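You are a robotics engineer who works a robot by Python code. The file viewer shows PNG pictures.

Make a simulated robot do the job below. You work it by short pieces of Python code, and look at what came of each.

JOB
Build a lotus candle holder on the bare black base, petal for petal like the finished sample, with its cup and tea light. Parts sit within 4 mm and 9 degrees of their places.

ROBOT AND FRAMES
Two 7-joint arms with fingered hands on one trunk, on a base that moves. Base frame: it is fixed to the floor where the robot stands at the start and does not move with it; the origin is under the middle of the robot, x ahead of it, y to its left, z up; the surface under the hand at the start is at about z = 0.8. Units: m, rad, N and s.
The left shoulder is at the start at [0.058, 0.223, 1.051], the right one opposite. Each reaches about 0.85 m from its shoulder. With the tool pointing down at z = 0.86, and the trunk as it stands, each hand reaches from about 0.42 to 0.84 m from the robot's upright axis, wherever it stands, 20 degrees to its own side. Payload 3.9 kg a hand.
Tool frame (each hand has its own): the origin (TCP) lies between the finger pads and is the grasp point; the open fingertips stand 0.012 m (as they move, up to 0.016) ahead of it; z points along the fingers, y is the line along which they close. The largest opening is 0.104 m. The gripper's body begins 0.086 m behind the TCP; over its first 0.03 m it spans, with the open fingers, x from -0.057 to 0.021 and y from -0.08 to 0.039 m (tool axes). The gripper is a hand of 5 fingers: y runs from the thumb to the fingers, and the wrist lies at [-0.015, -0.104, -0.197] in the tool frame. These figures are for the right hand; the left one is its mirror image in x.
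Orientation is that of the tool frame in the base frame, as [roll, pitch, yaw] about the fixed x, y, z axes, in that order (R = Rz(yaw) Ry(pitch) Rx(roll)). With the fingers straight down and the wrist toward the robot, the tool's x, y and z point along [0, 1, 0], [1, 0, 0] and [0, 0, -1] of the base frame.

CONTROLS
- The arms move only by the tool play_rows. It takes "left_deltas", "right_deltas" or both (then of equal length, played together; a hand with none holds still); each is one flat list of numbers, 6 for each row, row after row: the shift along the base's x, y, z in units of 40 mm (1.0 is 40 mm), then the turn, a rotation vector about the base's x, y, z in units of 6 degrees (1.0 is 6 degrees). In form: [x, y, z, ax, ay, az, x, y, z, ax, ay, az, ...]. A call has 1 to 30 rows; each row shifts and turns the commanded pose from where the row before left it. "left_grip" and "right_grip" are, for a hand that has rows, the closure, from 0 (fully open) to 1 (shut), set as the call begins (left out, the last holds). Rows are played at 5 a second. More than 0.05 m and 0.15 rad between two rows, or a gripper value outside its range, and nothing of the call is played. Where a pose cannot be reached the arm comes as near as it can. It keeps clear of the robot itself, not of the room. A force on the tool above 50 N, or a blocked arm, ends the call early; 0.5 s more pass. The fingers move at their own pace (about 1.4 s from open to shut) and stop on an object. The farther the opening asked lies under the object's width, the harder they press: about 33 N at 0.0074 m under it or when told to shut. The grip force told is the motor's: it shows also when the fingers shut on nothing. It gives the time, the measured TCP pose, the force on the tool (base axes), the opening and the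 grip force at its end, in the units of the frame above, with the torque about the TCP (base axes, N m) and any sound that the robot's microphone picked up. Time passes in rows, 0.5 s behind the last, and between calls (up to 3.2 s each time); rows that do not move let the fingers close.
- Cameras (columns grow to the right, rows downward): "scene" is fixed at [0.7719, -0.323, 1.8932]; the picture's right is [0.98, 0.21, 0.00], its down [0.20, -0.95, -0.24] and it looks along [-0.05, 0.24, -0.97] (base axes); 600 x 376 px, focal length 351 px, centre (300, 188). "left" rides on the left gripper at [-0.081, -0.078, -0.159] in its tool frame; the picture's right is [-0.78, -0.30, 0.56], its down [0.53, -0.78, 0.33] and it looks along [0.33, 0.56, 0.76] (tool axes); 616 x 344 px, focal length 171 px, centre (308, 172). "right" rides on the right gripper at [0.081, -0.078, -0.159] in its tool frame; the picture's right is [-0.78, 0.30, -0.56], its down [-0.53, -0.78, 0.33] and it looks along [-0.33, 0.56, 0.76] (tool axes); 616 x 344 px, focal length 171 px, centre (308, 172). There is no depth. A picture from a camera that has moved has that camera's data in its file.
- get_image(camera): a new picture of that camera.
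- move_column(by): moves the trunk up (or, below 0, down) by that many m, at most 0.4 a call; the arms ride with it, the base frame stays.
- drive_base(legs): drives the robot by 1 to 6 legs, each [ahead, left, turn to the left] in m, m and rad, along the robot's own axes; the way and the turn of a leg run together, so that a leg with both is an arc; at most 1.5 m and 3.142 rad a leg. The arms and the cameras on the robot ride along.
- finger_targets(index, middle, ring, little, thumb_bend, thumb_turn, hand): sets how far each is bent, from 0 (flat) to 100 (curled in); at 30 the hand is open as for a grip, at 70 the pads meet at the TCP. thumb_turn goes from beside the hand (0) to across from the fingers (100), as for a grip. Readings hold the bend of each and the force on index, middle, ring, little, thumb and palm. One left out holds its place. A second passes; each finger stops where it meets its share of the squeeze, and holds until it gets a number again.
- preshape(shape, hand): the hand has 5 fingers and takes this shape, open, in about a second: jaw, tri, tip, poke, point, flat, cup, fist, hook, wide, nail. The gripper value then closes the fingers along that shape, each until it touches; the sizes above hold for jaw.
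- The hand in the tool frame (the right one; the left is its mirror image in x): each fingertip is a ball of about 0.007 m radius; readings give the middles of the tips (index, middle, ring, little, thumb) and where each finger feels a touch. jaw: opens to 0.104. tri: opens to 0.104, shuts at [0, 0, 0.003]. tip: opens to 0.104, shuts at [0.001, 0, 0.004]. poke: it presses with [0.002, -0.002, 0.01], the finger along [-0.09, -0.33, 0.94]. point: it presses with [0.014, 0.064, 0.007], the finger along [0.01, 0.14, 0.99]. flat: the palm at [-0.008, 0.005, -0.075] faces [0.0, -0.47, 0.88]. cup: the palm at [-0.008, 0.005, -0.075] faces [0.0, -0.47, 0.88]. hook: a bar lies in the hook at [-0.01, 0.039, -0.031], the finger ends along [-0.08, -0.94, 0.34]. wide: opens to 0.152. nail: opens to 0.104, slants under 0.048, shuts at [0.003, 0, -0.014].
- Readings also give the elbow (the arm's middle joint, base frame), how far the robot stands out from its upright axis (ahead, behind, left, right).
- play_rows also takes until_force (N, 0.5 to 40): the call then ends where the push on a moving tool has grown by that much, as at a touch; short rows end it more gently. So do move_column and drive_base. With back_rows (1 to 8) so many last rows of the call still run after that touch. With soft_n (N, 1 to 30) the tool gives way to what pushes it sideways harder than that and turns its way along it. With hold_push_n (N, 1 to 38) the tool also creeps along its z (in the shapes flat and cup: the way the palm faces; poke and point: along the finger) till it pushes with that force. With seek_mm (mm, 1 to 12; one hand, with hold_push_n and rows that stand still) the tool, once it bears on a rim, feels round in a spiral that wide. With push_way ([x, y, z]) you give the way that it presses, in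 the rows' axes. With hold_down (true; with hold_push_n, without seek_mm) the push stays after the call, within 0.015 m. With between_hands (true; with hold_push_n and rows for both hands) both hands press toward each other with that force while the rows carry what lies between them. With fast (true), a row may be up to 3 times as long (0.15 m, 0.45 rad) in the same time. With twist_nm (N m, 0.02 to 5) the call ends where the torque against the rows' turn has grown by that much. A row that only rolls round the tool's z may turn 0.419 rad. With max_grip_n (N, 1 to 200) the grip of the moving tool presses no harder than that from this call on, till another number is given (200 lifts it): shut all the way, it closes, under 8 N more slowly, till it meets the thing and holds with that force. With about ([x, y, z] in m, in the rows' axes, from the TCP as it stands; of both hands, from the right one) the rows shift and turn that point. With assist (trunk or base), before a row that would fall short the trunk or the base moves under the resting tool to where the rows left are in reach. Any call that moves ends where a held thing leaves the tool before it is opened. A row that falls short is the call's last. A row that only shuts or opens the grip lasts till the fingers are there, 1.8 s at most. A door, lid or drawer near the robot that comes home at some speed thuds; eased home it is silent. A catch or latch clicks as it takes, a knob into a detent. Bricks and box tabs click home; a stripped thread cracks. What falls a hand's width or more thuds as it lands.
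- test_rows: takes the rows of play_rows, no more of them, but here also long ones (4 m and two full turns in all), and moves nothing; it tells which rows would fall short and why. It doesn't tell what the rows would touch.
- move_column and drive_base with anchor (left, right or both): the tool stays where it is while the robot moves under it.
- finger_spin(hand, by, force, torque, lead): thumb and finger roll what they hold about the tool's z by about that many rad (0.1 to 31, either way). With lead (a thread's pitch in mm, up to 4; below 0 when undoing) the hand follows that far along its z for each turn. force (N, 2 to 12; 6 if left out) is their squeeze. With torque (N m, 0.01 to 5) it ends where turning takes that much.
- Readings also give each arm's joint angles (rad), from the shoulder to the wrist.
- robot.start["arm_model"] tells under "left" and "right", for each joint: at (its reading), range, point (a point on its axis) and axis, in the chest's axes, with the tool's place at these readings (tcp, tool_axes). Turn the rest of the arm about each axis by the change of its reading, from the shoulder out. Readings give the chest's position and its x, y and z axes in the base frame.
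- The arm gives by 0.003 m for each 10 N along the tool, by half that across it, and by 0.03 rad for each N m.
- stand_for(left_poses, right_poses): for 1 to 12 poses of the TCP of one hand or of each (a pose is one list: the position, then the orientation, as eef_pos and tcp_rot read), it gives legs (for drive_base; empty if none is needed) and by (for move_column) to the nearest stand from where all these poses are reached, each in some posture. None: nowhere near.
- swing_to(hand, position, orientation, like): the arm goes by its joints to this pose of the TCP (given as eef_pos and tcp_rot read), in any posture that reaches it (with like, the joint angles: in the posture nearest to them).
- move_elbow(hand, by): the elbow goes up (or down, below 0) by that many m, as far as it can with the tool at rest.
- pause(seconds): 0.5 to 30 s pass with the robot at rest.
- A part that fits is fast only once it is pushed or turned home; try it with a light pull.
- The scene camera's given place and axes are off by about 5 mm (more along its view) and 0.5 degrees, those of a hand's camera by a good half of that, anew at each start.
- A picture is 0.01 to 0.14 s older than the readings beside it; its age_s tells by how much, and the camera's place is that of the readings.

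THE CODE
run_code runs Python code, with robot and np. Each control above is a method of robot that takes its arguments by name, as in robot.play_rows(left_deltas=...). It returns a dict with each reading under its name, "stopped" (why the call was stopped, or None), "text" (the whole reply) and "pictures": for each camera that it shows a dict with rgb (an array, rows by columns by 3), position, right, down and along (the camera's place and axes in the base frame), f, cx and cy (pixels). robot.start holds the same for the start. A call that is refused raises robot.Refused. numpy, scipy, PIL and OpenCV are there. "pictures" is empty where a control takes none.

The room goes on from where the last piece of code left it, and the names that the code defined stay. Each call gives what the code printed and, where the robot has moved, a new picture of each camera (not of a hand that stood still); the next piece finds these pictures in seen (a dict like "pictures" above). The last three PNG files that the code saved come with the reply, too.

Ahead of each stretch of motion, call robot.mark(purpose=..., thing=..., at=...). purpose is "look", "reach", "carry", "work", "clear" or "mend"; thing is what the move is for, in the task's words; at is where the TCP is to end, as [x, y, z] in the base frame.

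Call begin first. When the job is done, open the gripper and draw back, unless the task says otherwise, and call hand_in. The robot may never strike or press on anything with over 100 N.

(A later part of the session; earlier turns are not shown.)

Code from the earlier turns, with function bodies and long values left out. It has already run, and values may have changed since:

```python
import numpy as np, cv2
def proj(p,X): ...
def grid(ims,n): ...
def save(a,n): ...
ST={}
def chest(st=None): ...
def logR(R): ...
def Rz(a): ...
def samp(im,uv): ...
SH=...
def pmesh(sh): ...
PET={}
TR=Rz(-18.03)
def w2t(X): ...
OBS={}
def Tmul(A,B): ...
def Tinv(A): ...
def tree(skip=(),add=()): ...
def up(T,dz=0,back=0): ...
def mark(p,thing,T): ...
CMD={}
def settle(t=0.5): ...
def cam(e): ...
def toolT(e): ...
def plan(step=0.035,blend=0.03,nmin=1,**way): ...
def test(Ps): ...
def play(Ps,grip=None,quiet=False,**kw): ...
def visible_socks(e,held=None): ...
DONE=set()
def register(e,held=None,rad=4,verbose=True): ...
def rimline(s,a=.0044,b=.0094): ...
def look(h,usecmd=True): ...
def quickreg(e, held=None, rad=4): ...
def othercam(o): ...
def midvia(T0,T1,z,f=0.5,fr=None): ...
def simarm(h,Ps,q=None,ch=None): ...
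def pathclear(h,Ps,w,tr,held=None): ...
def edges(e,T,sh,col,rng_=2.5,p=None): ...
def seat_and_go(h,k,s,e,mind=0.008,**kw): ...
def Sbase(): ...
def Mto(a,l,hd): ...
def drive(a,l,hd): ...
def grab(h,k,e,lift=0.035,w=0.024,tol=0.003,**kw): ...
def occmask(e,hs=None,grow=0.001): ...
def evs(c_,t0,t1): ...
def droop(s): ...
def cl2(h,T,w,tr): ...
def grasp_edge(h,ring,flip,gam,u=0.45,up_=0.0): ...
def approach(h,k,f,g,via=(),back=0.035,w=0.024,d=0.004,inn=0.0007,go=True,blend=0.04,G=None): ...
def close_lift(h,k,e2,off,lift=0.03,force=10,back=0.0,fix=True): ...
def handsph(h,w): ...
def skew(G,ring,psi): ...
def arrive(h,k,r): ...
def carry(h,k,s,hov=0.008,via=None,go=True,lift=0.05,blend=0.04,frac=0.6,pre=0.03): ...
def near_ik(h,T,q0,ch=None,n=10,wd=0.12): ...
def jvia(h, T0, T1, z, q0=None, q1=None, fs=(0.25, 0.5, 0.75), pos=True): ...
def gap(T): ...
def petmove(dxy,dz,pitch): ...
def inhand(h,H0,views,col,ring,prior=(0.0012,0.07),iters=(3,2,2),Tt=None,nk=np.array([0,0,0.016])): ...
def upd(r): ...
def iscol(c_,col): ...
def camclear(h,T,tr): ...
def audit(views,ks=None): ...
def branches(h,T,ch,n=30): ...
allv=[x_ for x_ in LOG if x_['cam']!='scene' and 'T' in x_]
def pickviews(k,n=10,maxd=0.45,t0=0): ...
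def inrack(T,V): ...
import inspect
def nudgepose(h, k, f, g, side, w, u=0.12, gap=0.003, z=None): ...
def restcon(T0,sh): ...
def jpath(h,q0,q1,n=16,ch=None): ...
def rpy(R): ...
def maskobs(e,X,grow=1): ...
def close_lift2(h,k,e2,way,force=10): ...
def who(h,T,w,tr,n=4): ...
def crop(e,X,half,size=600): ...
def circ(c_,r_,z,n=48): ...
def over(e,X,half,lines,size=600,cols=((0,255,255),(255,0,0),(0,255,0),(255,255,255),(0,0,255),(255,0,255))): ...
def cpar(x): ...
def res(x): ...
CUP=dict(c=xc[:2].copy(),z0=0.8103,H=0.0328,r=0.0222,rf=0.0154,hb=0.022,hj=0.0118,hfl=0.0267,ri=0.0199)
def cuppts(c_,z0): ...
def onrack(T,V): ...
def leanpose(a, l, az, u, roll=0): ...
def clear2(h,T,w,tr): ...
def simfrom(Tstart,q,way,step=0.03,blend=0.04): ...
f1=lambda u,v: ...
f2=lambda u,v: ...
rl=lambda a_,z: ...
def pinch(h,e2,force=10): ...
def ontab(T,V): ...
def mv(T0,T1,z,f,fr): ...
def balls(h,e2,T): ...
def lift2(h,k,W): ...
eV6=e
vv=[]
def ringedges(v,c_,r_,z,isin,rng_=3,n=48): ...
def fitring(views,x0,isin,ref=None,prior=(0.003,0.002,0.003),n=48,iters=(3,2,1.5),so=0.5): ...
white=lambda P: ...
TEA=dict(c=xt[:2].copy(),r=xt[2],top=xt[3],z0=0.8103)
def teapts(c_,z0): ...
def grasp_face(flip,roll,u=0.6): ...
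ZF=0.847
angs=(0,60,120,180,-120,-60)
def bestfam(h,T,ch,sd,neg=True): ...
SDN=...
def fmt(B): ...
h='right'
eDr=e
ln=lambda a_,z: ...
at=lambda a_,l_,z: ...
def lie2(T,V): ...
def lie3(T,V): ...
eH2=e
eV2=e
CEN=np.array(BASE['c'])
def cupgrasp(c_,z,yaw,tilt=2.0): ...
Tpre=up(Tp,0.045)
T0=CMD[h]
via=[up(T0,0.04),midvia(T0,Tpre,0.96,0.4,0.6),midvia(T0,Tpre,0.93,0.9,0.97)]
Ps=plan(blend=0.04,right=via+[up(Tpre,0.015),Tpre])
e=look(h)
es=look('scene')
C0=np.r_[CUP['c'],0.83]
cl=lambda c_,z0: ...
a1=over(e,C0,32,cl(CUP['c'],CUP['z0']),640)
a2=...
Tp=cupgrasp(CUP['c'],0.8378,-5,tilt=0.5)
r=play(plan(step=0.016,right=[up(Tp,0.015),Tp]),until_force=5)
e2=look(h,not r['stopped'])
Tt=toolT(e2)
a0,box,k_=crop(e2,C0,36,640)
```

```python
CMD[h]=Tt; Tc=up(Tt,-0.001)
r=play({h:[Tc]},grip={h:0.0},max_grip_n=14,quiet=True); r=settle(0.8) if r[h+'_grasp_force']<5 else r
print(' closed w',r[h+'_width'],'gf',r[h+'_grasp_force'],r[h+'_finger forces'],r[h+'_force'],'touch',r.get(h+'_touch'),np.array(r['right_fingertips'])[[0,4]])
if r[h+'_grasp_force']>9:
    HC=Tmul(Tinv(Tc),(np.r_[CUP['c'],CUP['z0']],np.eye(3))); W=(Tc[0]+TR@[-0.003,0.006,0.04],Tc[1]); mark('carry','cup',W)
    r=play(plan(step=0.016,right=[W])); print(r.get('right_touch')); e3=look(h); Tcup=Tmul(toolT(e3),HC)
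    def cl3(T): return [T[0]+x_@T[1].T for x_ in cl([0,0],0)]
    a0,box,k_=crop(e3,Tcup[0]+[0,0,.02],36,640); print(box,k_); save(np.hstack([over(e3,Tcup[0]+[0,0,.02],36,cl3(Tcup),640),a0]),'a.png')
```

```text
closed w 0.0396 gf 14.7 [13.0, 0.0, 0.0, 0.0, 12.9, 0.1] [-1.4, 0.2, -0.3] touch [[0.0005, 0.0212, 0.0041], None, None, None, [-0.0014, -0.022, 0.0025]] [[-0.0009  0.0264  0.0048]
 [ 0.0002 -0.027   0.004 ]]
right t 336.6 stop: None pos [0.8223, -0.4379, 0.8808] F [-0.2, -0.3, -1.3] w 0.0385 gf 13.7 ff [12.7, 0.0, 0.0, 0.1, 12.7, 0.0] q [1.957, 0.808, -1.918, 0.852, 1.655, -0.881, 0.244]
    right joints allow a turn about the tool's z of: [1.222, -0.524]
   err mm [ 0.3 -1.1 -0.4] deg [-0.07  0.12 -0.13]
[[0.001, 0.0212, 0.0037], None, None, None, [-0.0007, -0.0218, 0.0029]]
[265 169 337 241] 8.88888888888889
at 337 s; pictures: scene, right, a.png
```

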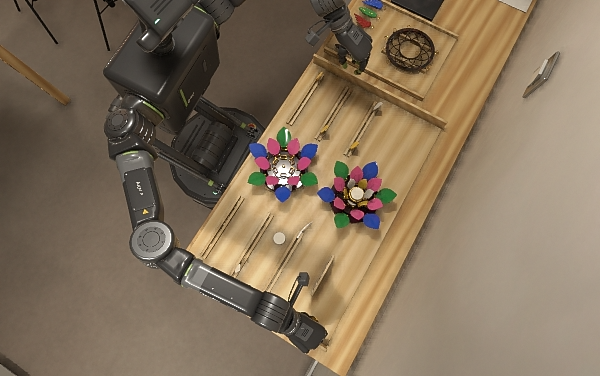

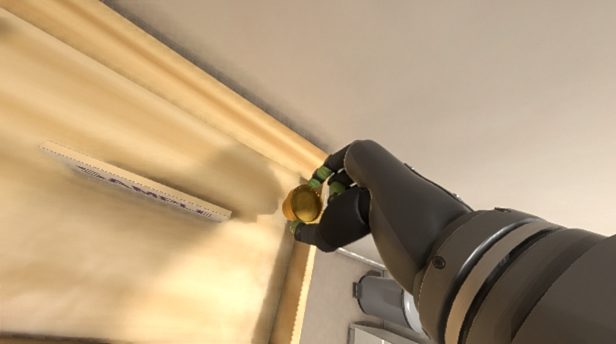

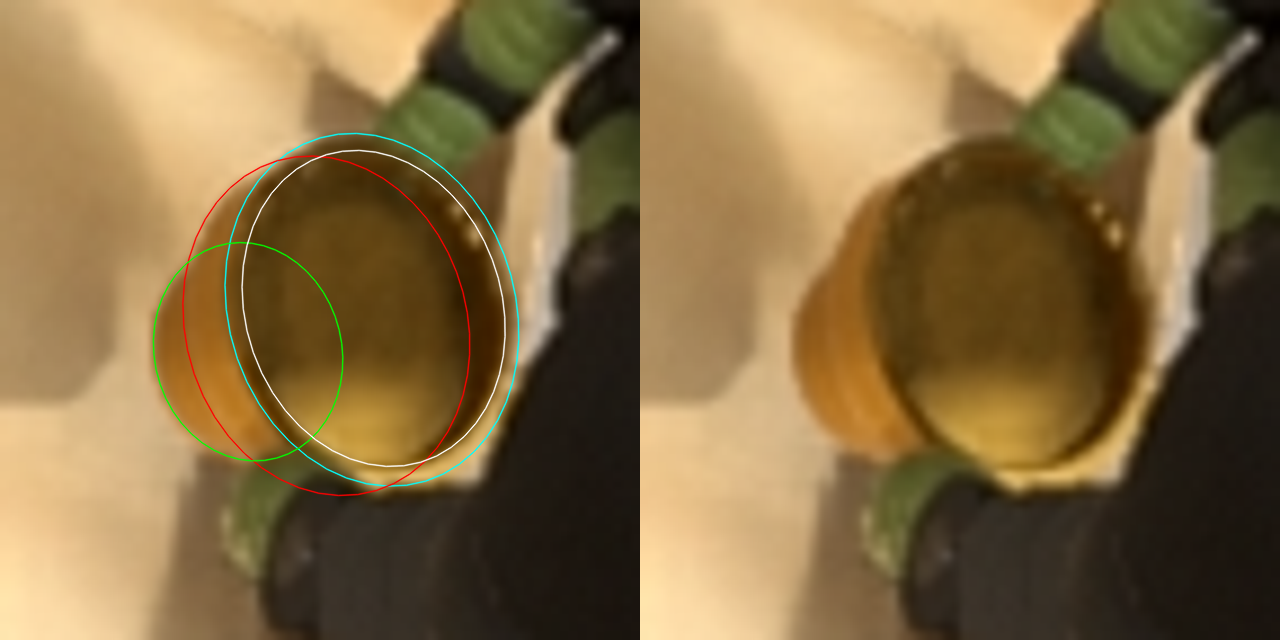

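```python
print('cup axis in tool',np.round(HC[0]+HC[1]@[0,0,0.0275],4),np.round(HC[1][:,2],3))
def placeT(Hc,z,c_=None,yaw=0):
    R=Rz(yaw)@Hc[1].T; return np.r_[CEN if c_ is None else c_,z]-R@Hc[0],R
Tpl=placeT(HC,ZF); Th=up(Tpl,0.021); T0=CMD[h]; tr=tree(['cup']); cp=cuppts([0,0],0)[::5]; cpH=HC[0]+cp@HC[1].T
via=[midvia(T0,Th,0.925,0.1),midvia(T0,Th,0.965,0.5),midvia(T0,Th,0.965,0.93)]
Ps=plan(blend=0.035,right=via+[up(Th,0.025),Th]); tx=test(Ps); print(len(Ps[h]),tx); print(pathclear(h,Ps[h],0.044,tr,cpH))
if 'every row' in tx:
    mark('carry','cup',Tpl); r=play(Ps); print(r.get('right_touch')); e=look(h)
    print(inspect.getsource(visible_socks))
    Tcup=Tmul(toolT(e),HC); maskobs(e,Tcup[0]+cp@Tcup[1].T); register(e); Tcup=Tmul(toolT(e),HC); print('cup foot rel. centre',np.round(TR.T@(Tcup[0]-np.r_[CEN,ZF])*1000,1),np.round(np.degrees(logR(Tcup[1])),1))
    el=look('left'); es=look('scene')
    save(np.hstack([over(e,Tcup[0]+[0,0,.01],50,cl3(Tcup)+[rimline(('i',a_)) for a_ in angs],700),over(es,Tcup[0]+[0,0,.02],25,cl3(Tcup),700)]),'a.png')
```

```text
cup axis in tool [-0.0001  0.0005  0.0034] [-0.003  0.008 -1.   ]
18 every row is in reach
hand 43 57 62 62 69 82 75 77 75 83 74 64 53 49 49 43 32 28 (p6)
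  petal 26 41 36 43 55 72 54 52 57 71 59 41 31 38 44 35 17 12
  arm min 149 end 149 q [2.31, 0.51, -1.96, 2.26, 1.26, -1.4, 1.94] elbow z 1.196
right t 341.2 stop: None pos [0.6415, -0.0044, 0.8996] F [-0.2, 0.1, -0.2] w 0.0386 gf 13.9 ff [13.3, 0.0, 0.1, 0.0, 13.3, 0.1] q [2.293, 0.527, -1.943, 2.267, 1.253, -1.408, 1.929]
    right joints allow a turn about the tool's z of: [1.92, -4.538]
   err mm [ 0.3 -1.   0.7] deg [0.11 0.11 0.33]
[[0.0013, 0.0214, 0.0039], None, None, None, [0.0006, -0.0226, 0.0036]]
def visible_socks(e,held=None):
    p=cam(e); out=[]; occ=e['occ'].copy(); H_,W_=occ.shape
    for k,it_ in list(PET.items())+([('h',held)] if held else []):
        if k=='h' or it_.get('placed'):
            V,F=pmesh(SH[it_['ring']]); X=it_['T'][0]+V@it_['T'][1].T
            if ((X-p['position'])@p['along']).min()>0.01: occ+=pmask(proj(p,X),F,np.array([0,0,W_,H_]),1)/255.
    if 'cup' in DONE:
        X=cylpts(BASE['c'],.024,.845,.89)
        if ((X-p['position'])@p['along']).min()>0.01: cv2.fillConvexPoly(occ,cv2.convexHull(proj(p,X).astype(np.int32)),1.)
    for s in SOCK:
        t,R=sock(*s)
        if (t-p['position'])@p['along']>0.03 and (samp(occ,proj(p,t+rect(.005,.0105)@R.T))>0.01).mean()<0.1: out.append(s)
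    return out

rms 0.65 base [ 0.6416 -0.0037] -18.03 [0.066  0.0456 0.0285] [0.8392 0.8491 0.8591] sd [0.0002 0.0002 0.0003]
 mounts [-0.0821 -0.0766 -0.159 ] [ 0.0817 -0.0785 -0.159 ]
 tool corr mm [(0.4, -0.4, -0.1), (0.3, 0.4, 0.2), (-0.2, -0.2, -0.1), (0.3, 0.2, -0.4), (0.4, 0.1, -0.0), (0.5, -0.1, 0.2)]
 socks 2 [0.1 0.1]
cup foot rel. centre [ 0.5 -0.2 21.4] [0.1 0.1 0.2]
at 341 s; pictures: scene, right, a.png
```

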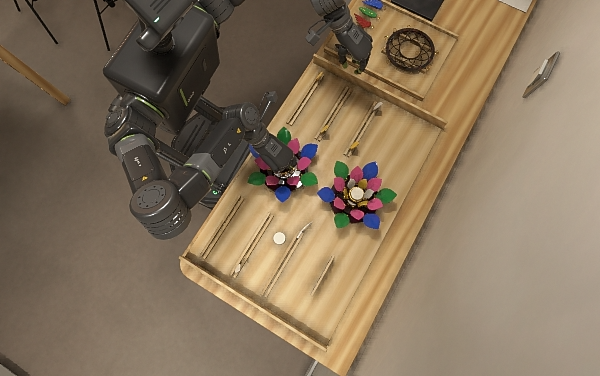

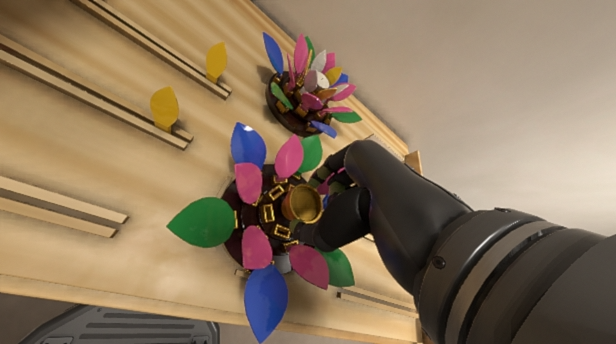

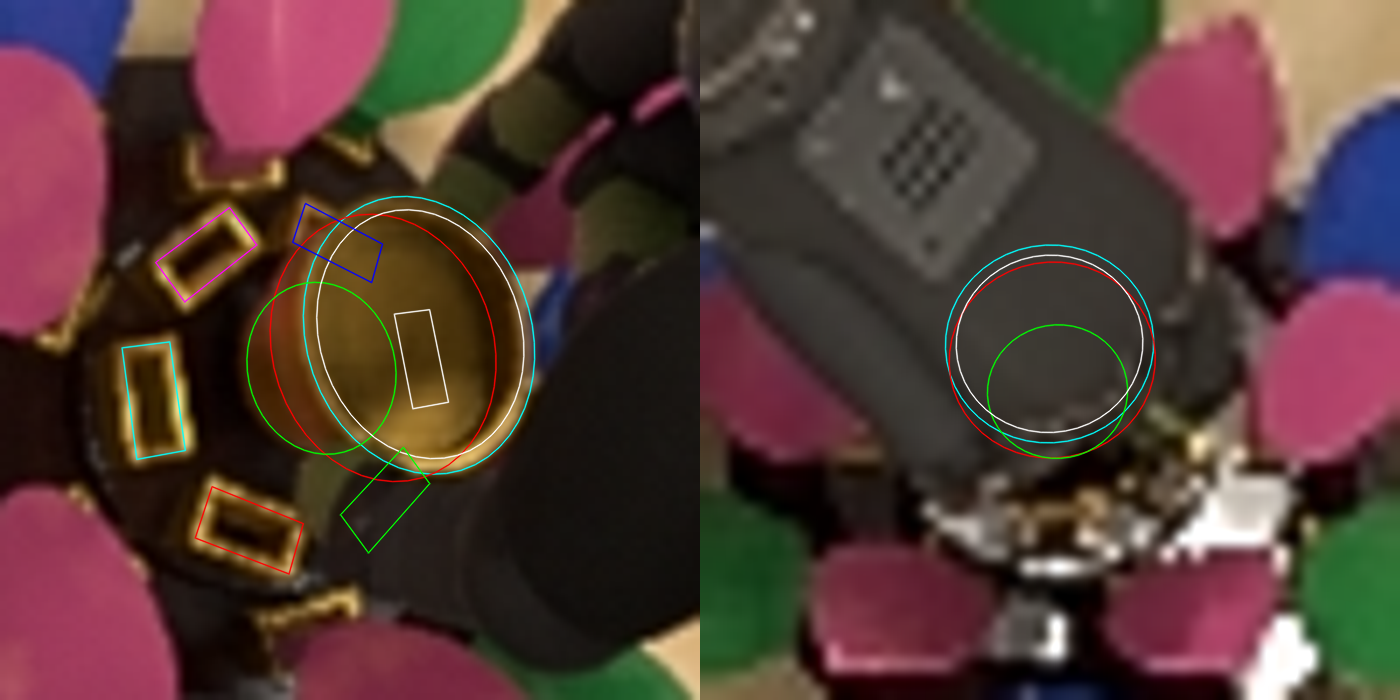

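```python
HC=(HC[0]+[0,-0.0007,0],HC[1]); Tpl=placeT(HC,ZF); CMD[h]=toolT(e); mark('work','cup',Tpl)
zs=[0.018,0.015]+list(np.arange(0.013,0.002,-0.002))+list(np.arange(0.002,-0.0035,-0.001))
r=play({h:[up(Tpl,z) for z in zs]},until_force=5); print(len(zs),r.get('right_touch'))
e2=look(h,False); Tcup=Tmul(toolT(e2),HC); maskobs(e2,Tcup[0]+cp@Tcup[1].T); print(quickreg(e2)); Tcup=Tmul(toolT(e2),HC); print('cup foot rel. centre',np.round(TR.T@(Tcup[0]-np.r_[CEN,ZF])*1000,1),np.round(np.degrees(logR(Tcup[1])),1))
a0,box,k_=crop(e2,Tcup[0]+[0,0,.01],44,700); save(np.hstack([over(e2,Tcup[0]+[0,0,.01],44,cl3(Tcup)+[rimline(('i',a_)) for a_ in angs],700),a0]),'a.png')
```

```text
right t 344.6 stop: stopped in row 14 (right hand): the force on the tool changed by as much as was asked; the commanded pose now lies on the row's line, as far along as the tool got pos [0.6427, -0.0037, 0.8788] F [-1.0, -1.3, 0.6] w 0.0381 gf 13.7 ff [13.0, 0.0, 0.0, 0.0, 12.9, 0.0] q [2.26, 0.506, -1.983, 2.272, 1.197, -1.396, 1.979]
    right joints allow a turn about the tool's z of: [1.92, -4.538] | stopped in row 14 (right hand): the force on the tool changed by as much as was asked; the commanded pose now lies on the row's line, as far along as the tool got
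   err mm [ 0.9 -0.1  3.9] deg [ 0.24  0.25 -0.08]
14 [[-0.0003, 0.022, 0.0044], None, None, None, [-0.0005, -0.022, 0.0035]]
0
cup foot rel. centre [ 0.3 -0.1  0.4] [ 0.2  0.2 -0.1]
at 345 s; pictures: scene, right, a.png
```

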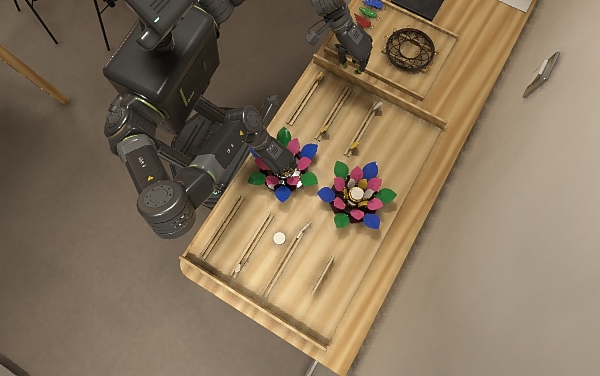

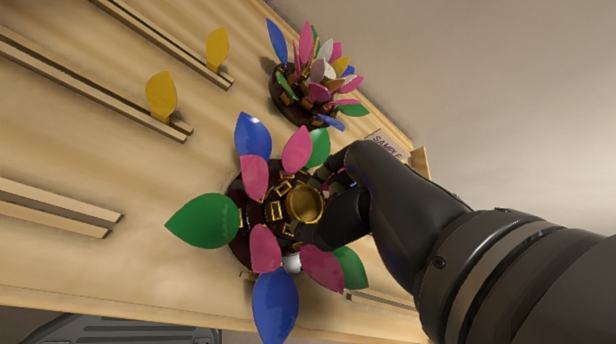

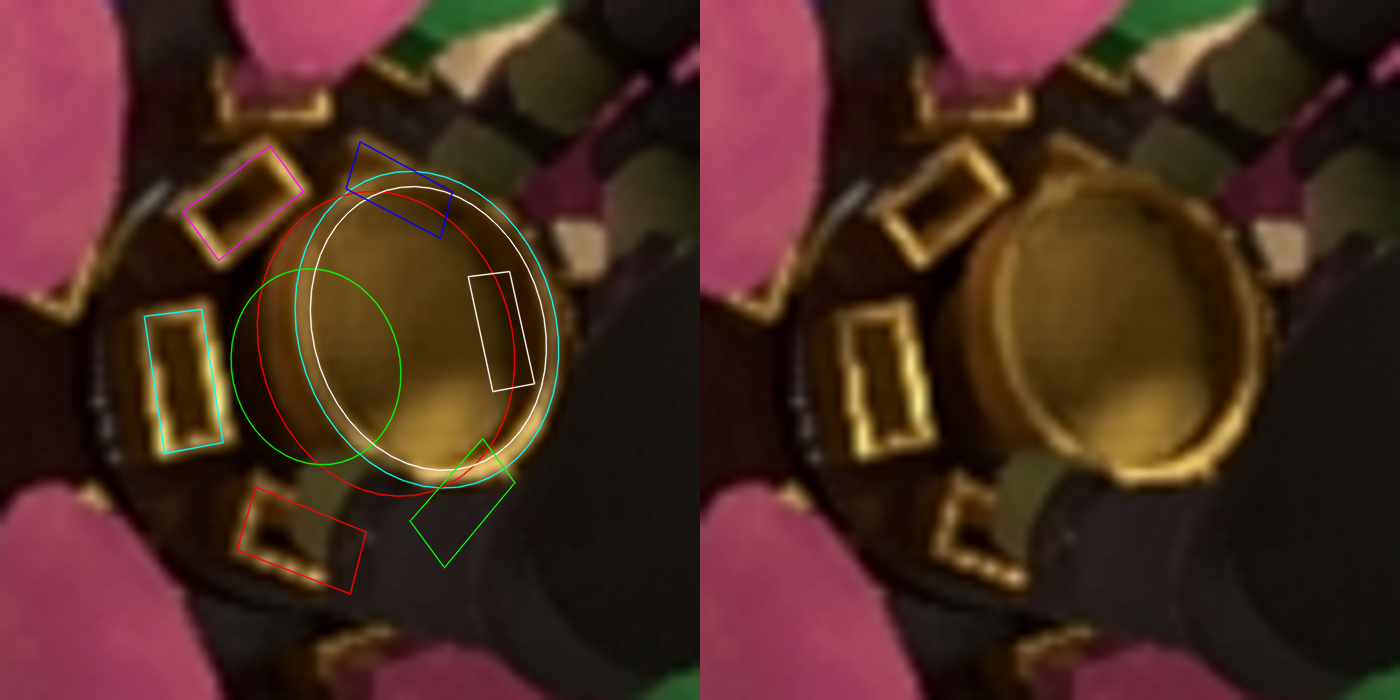

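```python
eCh=e; eCi=e2
S0=np.array([0.879,-0.051,0.889]); vs=[]
for v in allv+[eCh,eCi,eDr,el]:
    if v['cam']=='scene': continue
    p=cam(v); d=S0-p['position']; uv=proj(p,S0)
    if d@p['along']>0.05 and 25<uv[0]<590 and 25<uv[1]<320 and -d[2]/np.linalg.norm(d)>0.55 and np.linalg.norm(d)<0.42 and samp(v['occ'],uv[None])[0]==0 if 'occ' in v else False: vs.append((np.linalg.norm(d),v))
vs=[v for d,v in sorted(vs,key=lambda x_:x_[0])]; print([(v['cam'][0],v['t']) for v in vs])
sel=vs[:12]
save(grid([over(v,S0,int(0.035*171/((S0-cam(v)['position'])@cam(v)['along']))+3,[circ(S0[:2],0.0185,0.8885),circ(S0[:2],0.0222,0.880)],360) for v in sel],4),'a.png')
```

```text
[('r', 174.5), ('r', 169.7), ('l', 149.1), ('l', 153.0), ('r', 206.7), ('l', 164.9), ('l', 4.1), ('l', 15.1)]
at 345 s; pictures: a.png
```

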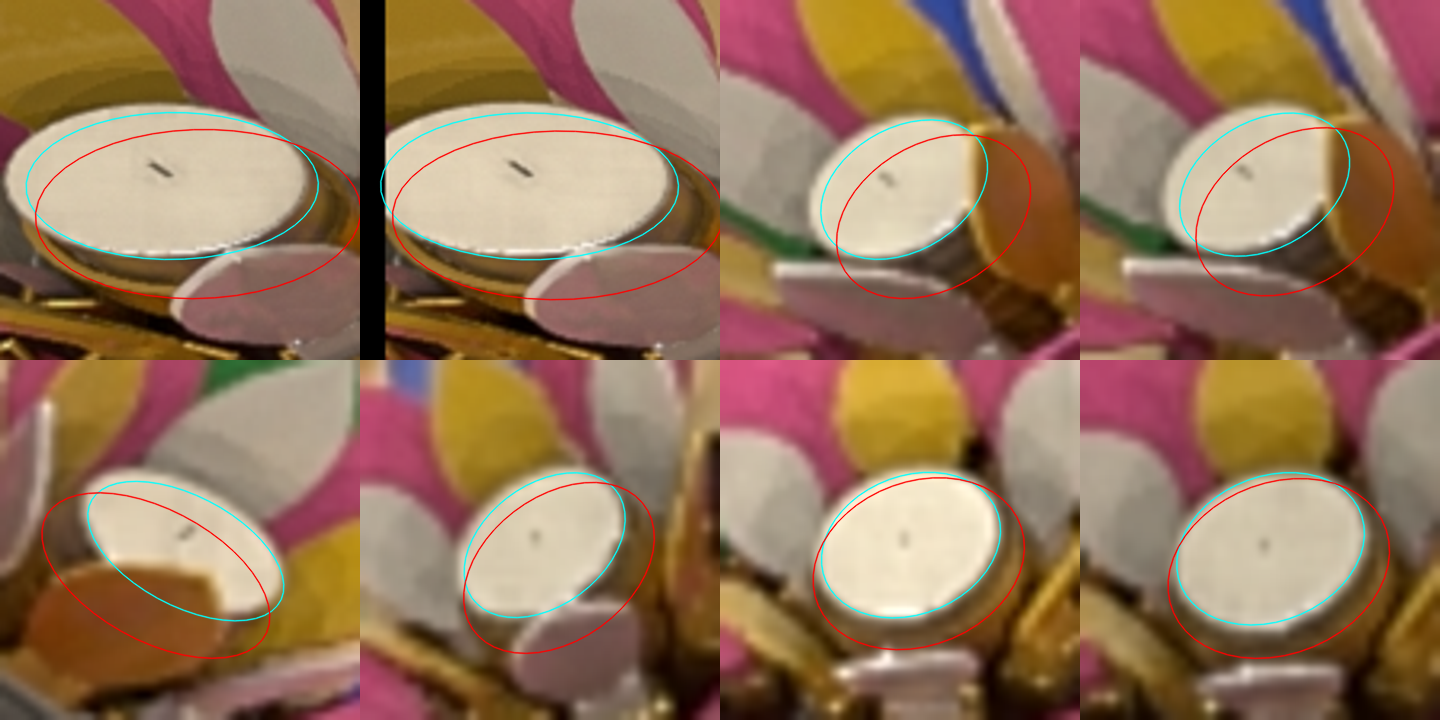

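```python
OBS['cup']=cuppts(CEN,ZF+0.0004); DONE.add('cup'); tr=tree(['tea'])
for y_ in range(-80,121,15):
    T=cupgrasp(TEA['c'],TEA['top']-0.004,y_,0.5); b=bestfam(h,T,chest(),SDN); Tc=cupgrasp(CEN,ZF+0.0004+CUP['hfl']+TEA['H']-0.004,y_,0.5)
    print(y_,cl2(h,T,0.048,tr),camclear(h,T,tr),'%.2f'%b[0],None if b[1] is None else np.round(b[1],1),'| place',cl2(h,Tc,0.037,tr))
```

```text
-80  24 racks  25 racks  (82, 'sample') 0.23 [ 2.   0.7 -2.   1.7  1.3 -1.8  2.5] | place  -3 cup    10 cup   
-65  16 racks  18 racks  (86, 'sample') 0.28 [ 2.   0.8 -2.   1.9  1.2 -1.7  2.3] | place  -3 cup    10 cup   
-50  10 racks  13 racks  (78, 'p6') 0.36 [ 2.   0.9 -1.9  1.9  1.  -1.6  2.1] | place  -3 cup    10 cup   
-35   4 racks  10 racks  (70, 'p6') 0.48 [ 1.9  1.  -1.9  2.   0.9 -1.5  1.8] | place  -3 cup    10 cup   
-20   1 racks   8 racks  (76, 'p6') 0.46 [ 1.9  1.1 -1.8  2.1  0.9 -1.4  1.5] | place  -3 cup    10 cup   
-5  -1 racks   7 w2     (69, 'p2') 0.46 [ 1.9  1.1 -1.8  2.1  0.9 -1.2  1.2] | place  -3 cup    10 cup   
10  -1 racks   5 w2     (74, 'p2') 0.49 [ 1.8  1.2 -1.8  2.   1.1 -1.   0.9] | place  -3 cup    10 cup   
25   2 racks   8 w2     (90, 'p2') 0.56 [ 1.8  1.2 -1.8  2.   1.3 -0.9  0.5] | place  -3 cup    10 cup   
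40   6 racks  12 racks  (112, 'p2') 0.65 [ 1.9  1.2 -1.8  1.9  1.6 -0.8  0. ] | place  -3 cup    10 cup   
55  12 racks   9 w2     (137, 'p2') 0.76 [ 1.6  1.2 -1.4  1.7  1.8 -0.9 -0.4] | place  -3 cup    10 cup   
70  19 racks   1 w2     (136, 'w3') 0.89 [ 1.5  1.1 -1.4  1.6  1.9 -1.1 -0.8] | place  -3 cup    10 cup   
85  27 racks   4 w2     (116, 'w3') 0.74 [ 1.5  1.1 -1.3  1.5  2.  -1.3 -1.1] | place  -3 cup    10 cup   
100  24 racks   8 w2     (101, 'w3') 0.62 [ 1.7  1.  -1.7  1.4  2.2 -1.3 -1.4] | place  -3 cup    10 cup   
115  17 racks  13 w2     (95, 'w3') 0.50 [ 1.7  0.9 -1.7  1.2  2.3 -1.5 -1.6] | place  -3 cup    10 cup
at 345 s; pictures: none, as the robot has not moved
```

```python
Tp=cupgrasp(TEA['c'],TEA['top']-0.0036,47,0.5); Tpre=up(Tp,0.04); T0=CMD[h]=toolT(eCi)
Ps=plan(blend=0.035,right=[up(T0,0.06),midvia(T0,Tpre,0.96,0.45,0.45),midvia(T0,Tpre,0.935,0.95,0.97),up(Tpre,0.02),Tpre]); tx=test(Ps); print(len(Ps[h]),tx); print(pathclear(h,Ps[h],0.053,tree()))
if 'every row' in tx:
    mark('clear','cup',up(T0,0.06)); r=play({h:[T0]},grip={h:0.053},quiet=True); print(r['right_width'],r['right_finger forces'])
    mark('reach','tea light',Tp); r=play(Ps); e=look(h); register(e); es=look('scene'); eT=e
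    xt=fitring([e]+vv[:4],np.r_[TEA['c'],TEA['r'],TEA['top']],white,ref=e); print(np.round((xt[:2]-TEA['c'])*1000,1))
    save(np.hstack([over(e,np.r_[TEA['c'],0.82],34,[circ(xt[:2],xt[2],xt[3])],500),over(e,np.r_[CEN,0.87],40,cl(CEN,ZF),500),over(es,np.r_[CEN,0.87],20,cl(CEN,ZF),500)]),'a.png')
```

```text
14 every row is in reach
hand 4 24 44 38 37 41 53 68 72 72 53 34 27 25 (cup)
  arm min 139 end 145 q [2.1, 1.21, -1.98, 1.81, 1.81, -0.83, -0.21] elbow z 1.087
0.0528 [0.0, 0.0, 0.0, 0.0, 0.0, 0.0]
right t 350.2 stop: None pos [0.6766, -0.2225, 0.8654] F [0.1, 0.5, 0.3] w 0.0528 gf 0.1 ff [0.1, 0.0, 0.0, 0.0, 0.1, 0.0] q [2.133, 1.215, -1.988, 1.833, 1.803, -0.836, -0.201]
    right joints allow a turn about the tool's z of: [2.967, -2.793]
   err mm [-2.  -0.1  0.7] deg [-0.1  -0.05  0.15]
 socks 0 []
 ring [ 0.1023 -0.1966  0.825 ] r 0.0185 [47, 48, 48, 48, 48] rms 0.48 [[0.01, 0.01, 0.26], [-0.01, -0.41, 0.13], [0.03, -0.18, 0.01], [0.64, -0.46, 0.1], [-0.16, -0.41, 0.1]]
[-0.1 -0.4]
at 350 s; pictures: scene, right, a.png
```

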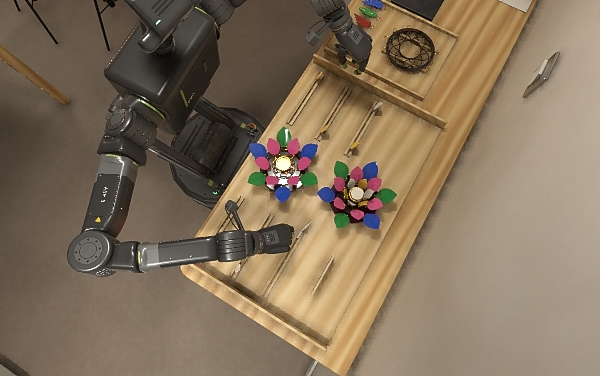

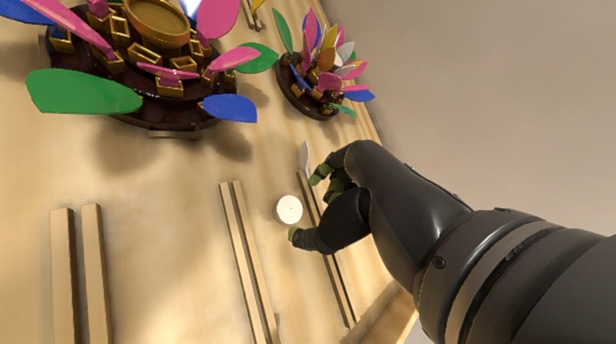

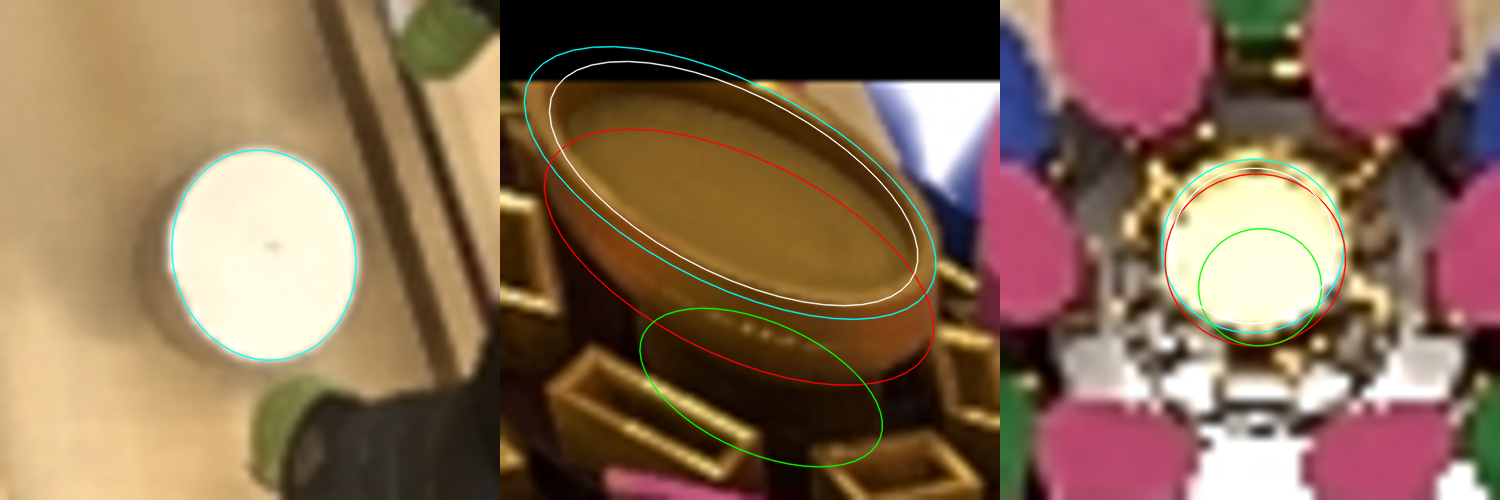

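```python
TEA['c']=xt[:2].copy(); TEA['top']=0.8249; Tp=cupgrasp(TEA['c'],TEA['top']-0.0038,47,0.5); CMD[h]=toolT(e); print(cl2(h,Tp,0.053,tr))
r=play(plan(step=0.016,right=[up(Tp,0.015),Tp]),until_force=5); e2=look(h,not r['stopped'])
xt=fitring([e2,e],np.r_[TEA['c'],TEA['r'],TEA['top']],white,ref=e2,prior=(0.002,0.0003,0.0007)); Tt=toolT(e2)
B=np.array([Tt[0]+Tt[1]@v for v in np.array(ST['right_fingertips'])[[0,4]]]); off=B.mean(0)-np.r_[xt[:2],xt[3]-0.0038]; print('ball mid offset',np.round(off*1000,1))
if not r['stopped'] and np.linalg.norm(off)<0.003:
    CMD[h]=Tt; Tc=(Tt[0]-off,Tt[1])
    r=play({h:[Tc]},grip={h:0.0},max_grip_n=10,quiet=True); r=settle(0.8) if r[h+'_grasp_force']<4 else r
    print(' closed w',r[h+'_width'],'gf',r[h+'_grasp_force'],r[h+'_finger forces'],r[h+'_force'],'touch',r.get(h+'_touch'))
    if r[h+'_grasp_force']>7:
        HT=Tmul(Tinv(Tc),(np.r_[xt[:2],0.8103],np.eye(3))); W=(Tc[0]+TR@[-0.003,0.0,0.04],Tc[1]); mark('carry','tea light',W)
        r=play(plan(step=0.016,right=[W])); print(r.get('right_touch')); e3=look(h); Tte=Tmul(toolT(e3),HT)
        def tl3(T): return [T[0]+circ([0,0],TEA['r'],z)@T[1].T for z in (TEA['H'],0)]
        save(over(e3,Tte[0]+[0,0,.01],30,tl3(Tte),640),'a.png')
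```

```text
7 racks  11 w2    
right t 352.3 stop: None pos [0.6791, -0.2212, 0.8237] F [0.0, 0.6, 0.4] w 0.0528 gf 0.0 ff [0.0, 0.0, 0.1, 0.0, 0.0, 0.0] q [2.042, 1.208, -2.005, 1.829, 1.756, -0.744, -0.208]
    right joints allow a turn about the tool's z of: [2.967, -2.793]
   err mm [ 0.6  1.6 -1.1] deg [-0.1  -0.05  0.15]
 ring [ 0.1019 -0.1965  0.8249] r 0.0187 [35, 47] rms 0.49 [[0.0, -0.0, 0.3], [0.3, 0.04, 0.11]]
ball mid offset [-1.1 -0.  -1.4]
 closed w 0.0327 gf 9.6 [8.6, 0.1, 0.0, 0.0, 8.6, 0.0] [0.0, -0.4, 0.0] touch [[-0.0001, 0.0178, 0.0034], None, None, None, [0.0002, -0.02, 0.0029]]
right t 355.4 stop: None pos [0.6763, -0.2208, 0.8655] F [0.1, 0.5, 0.1] w 0.0323 gf 10.2 ff [8.7, 0.0, 0.1, 0.1, 8.7, 0.1] q [2.084, 1.216, -1.946, 1.833, 1.787, -0.841, -0.195]
    right joints allow a turn about the tool's z of: [2.967, -2.793]
   err mm [-0.3  0.4  0.2] deg [-0.07 -0.   -0.09]
[[-0.0006, 0.0183, 0.0039], None, None, None, [0.0006, -0.0205, 0.0035]]
at 355 s; pictures: scene, right, a.png
```

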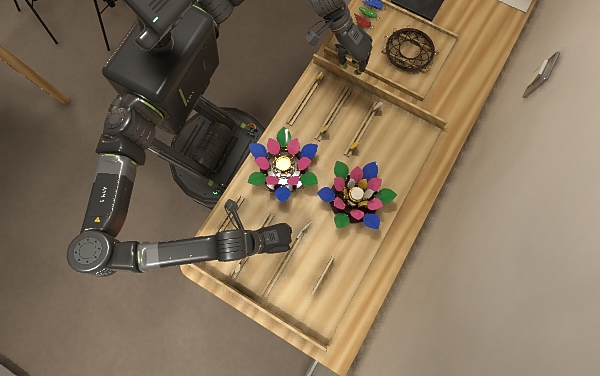

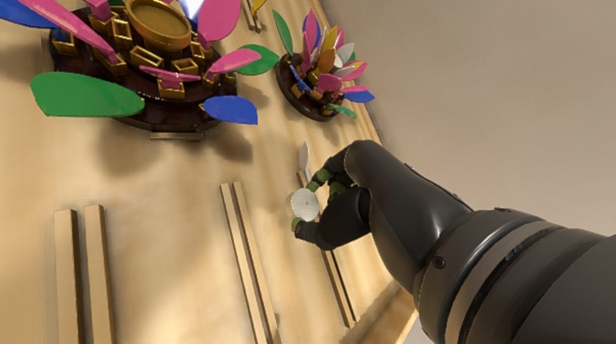

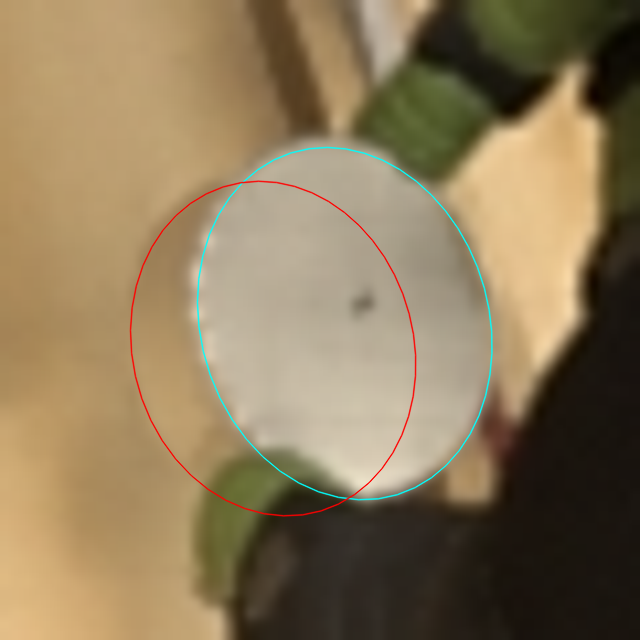

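```python
print('tea axis in tool',np.round(HT[0]+HT[1]@[0,0,0.011],4)); HT=(HT[0]+[0.0002,-0.0002,0],HT[1])
ZT0=ZF+0.0003+CUP['hfl']; Tpl=placeT(HT,ZT0,yaw=-32); Th=up(Tpl,0.0115); T0=CMD[h]; tp=teapts([0,0],0)[::5]; tpH=HT[0]+tp@HT[1].T
via=[midvia(T0,Th,0.925,0.05),midvia(T0,Th,0.955,0.45),midvia(T0,Th,0.95,0.93,1.0)]
Ps=plan(blend=0.035,right=via+[up(Th,0.02),Th]); tx=test(Ps); print(len(Ps[h]),tx); print(pathclear(h,Ps[h],0.038,tr,tpH))
if 'every row' in tx:
    mark('carry','tea light',Tpl); r=play(Ps); print(r.get('right_touch')); e=look(h)
    Tte=Tmul(toolT(e),HT); maskobs(e,Tte[0]+tp@Tte[1].T); DONE.discard('cup'); maskobs(e,OBS['cup'][::5],grow=0); register(e); DONE.add('cup'); Tte=Tmul(toolT(e),HT); print('tea bottom rel. place',np.round(TR.T@(Tte[0]-np.r_[CEN,ZT0])*1000,1),np.round(np.degrees(logR(Tte[1])),1))
    a0,box,k_=crop(e,np.r_[CEN,0.882],36,700); print(box,k_)
    save(np.hstack([over(e,np.r_[CEN,0.882],36,tl3(Tte)+[circ(CEN,CUP['r'],ZF+0.0331),circ(CEN,CUP['ri'],ZF+0.0331)]+[rimline(('i',a_)) for a_ in angs],700),a0]),'a.png')
```

```text
tea axis in tool [ 0.0001 -0.0013  0.004 ]
12 every row is in reach
hand 36 47 65 66 61 52 38 43 54 32 14 8 (cup)
  petal 40 51 66 55 53 47 38 41 52 29 12 6
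  arm min 145 end 145 q [2.27, 0.66, -1.95, 2.29, 1.18, -1.19, 1.57] elbow z 1.179
right t 358.3 stop: None pos [0.6446, -0.0031, 0.9009] F [0.2, -0.7, 0.3] w 0.0323 gf 9.8 ff [8.8, 0.0, 0.0, 0.1, 8.7, 0.0] q [2.285, 0.66, -1.948, 2.295, 1.185, -1.197, 1.562]
    right joints allow a turn about the tool's z of: [2.269, -4.189]
   err mm [1.6 1.  0.4] deg [-0.18 -0.07  0.17]
[[-0.0008, 0.0183, 0.0042], None, None, None, [0.0004, -0.0202, 0.0033]]
rms 0.65 base [ 0.6416 -0.0037] -18.03 [0.066  0.0456 0.0285] [0.8392 0.8491 0.8591] sd [0.0002 0.0002 0.0003]
 mounts [-0.0821 -0.0766 -0.159 ] [ 0.0817 -0.0785 -0.159 ]
 tool corr mm [(0.2, 0.4, 0.3), (-0.2, -0.2, -0.1), (0.3, 0.2, -0.4), (0.3, 0.1, -0.0), (0.5, -0.2, 0.2), (0.3, 0.2, -0.0)]
 socks 2 [0.  0.1]
tea bottom rel. place [ 0.8  1.3 11.8] [ -0.1  -0.1 -31.9]
[261 173 333 245] 9.722222222222221
at 358 s; pictures: scene, right, a.png
```

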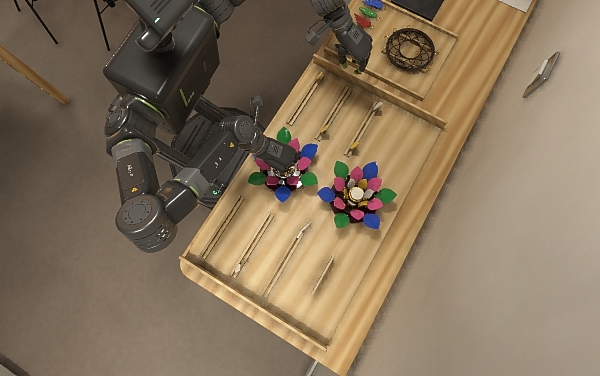

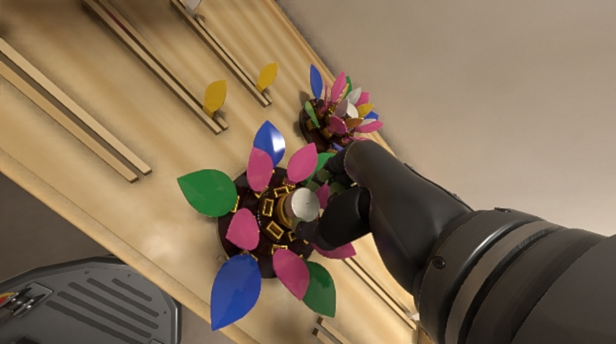

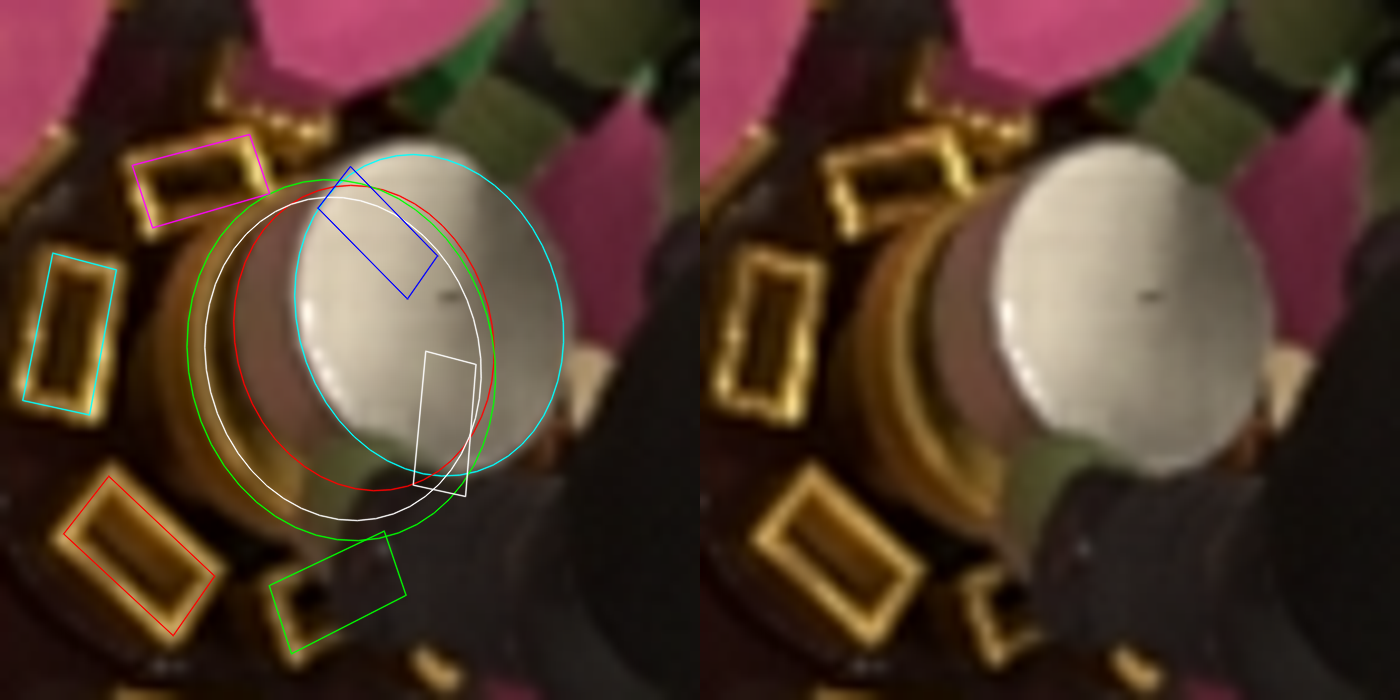

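```python
eTh=e
a0,b0,k0=crop(eT,np.r_[CEN,0.876],40,800); a1,b1_,k1=crop(e,np.r_[CEN,0.878]+TR@[-0.008,0.012,0],22,800); print(b0,k0,b1_,k1)
ln_=[circ(CEN,CUP['r'],ZF+0.0331),circ(CEN,CUP['ri'],ZF+0.0331),circ(CEN,CUP['r'],ZF+0.0223),circ(CEN,CUP['ri'],ZF+0.027)]
print(quickreg(eT),eT.get('socks'))
save(np.vstack([np.hstack([a0,a1]),np.hstack([over(eT,np.r_[CEN,0.876],40,ln_+[rimline(('i',a_)) for a_ in angs],800),over(e,np.r_[CEN,0.878]+TR@[-0.008,0.012,0],22,ln_+[rimline(('i',a_)) for a_ in angs],800)])]),'a.png')
```

```text
[120 -20 200  60] 10.0 [263 185 307 229] 18.181818181818183
0 {}
at 358 s; pictures: a.png
```

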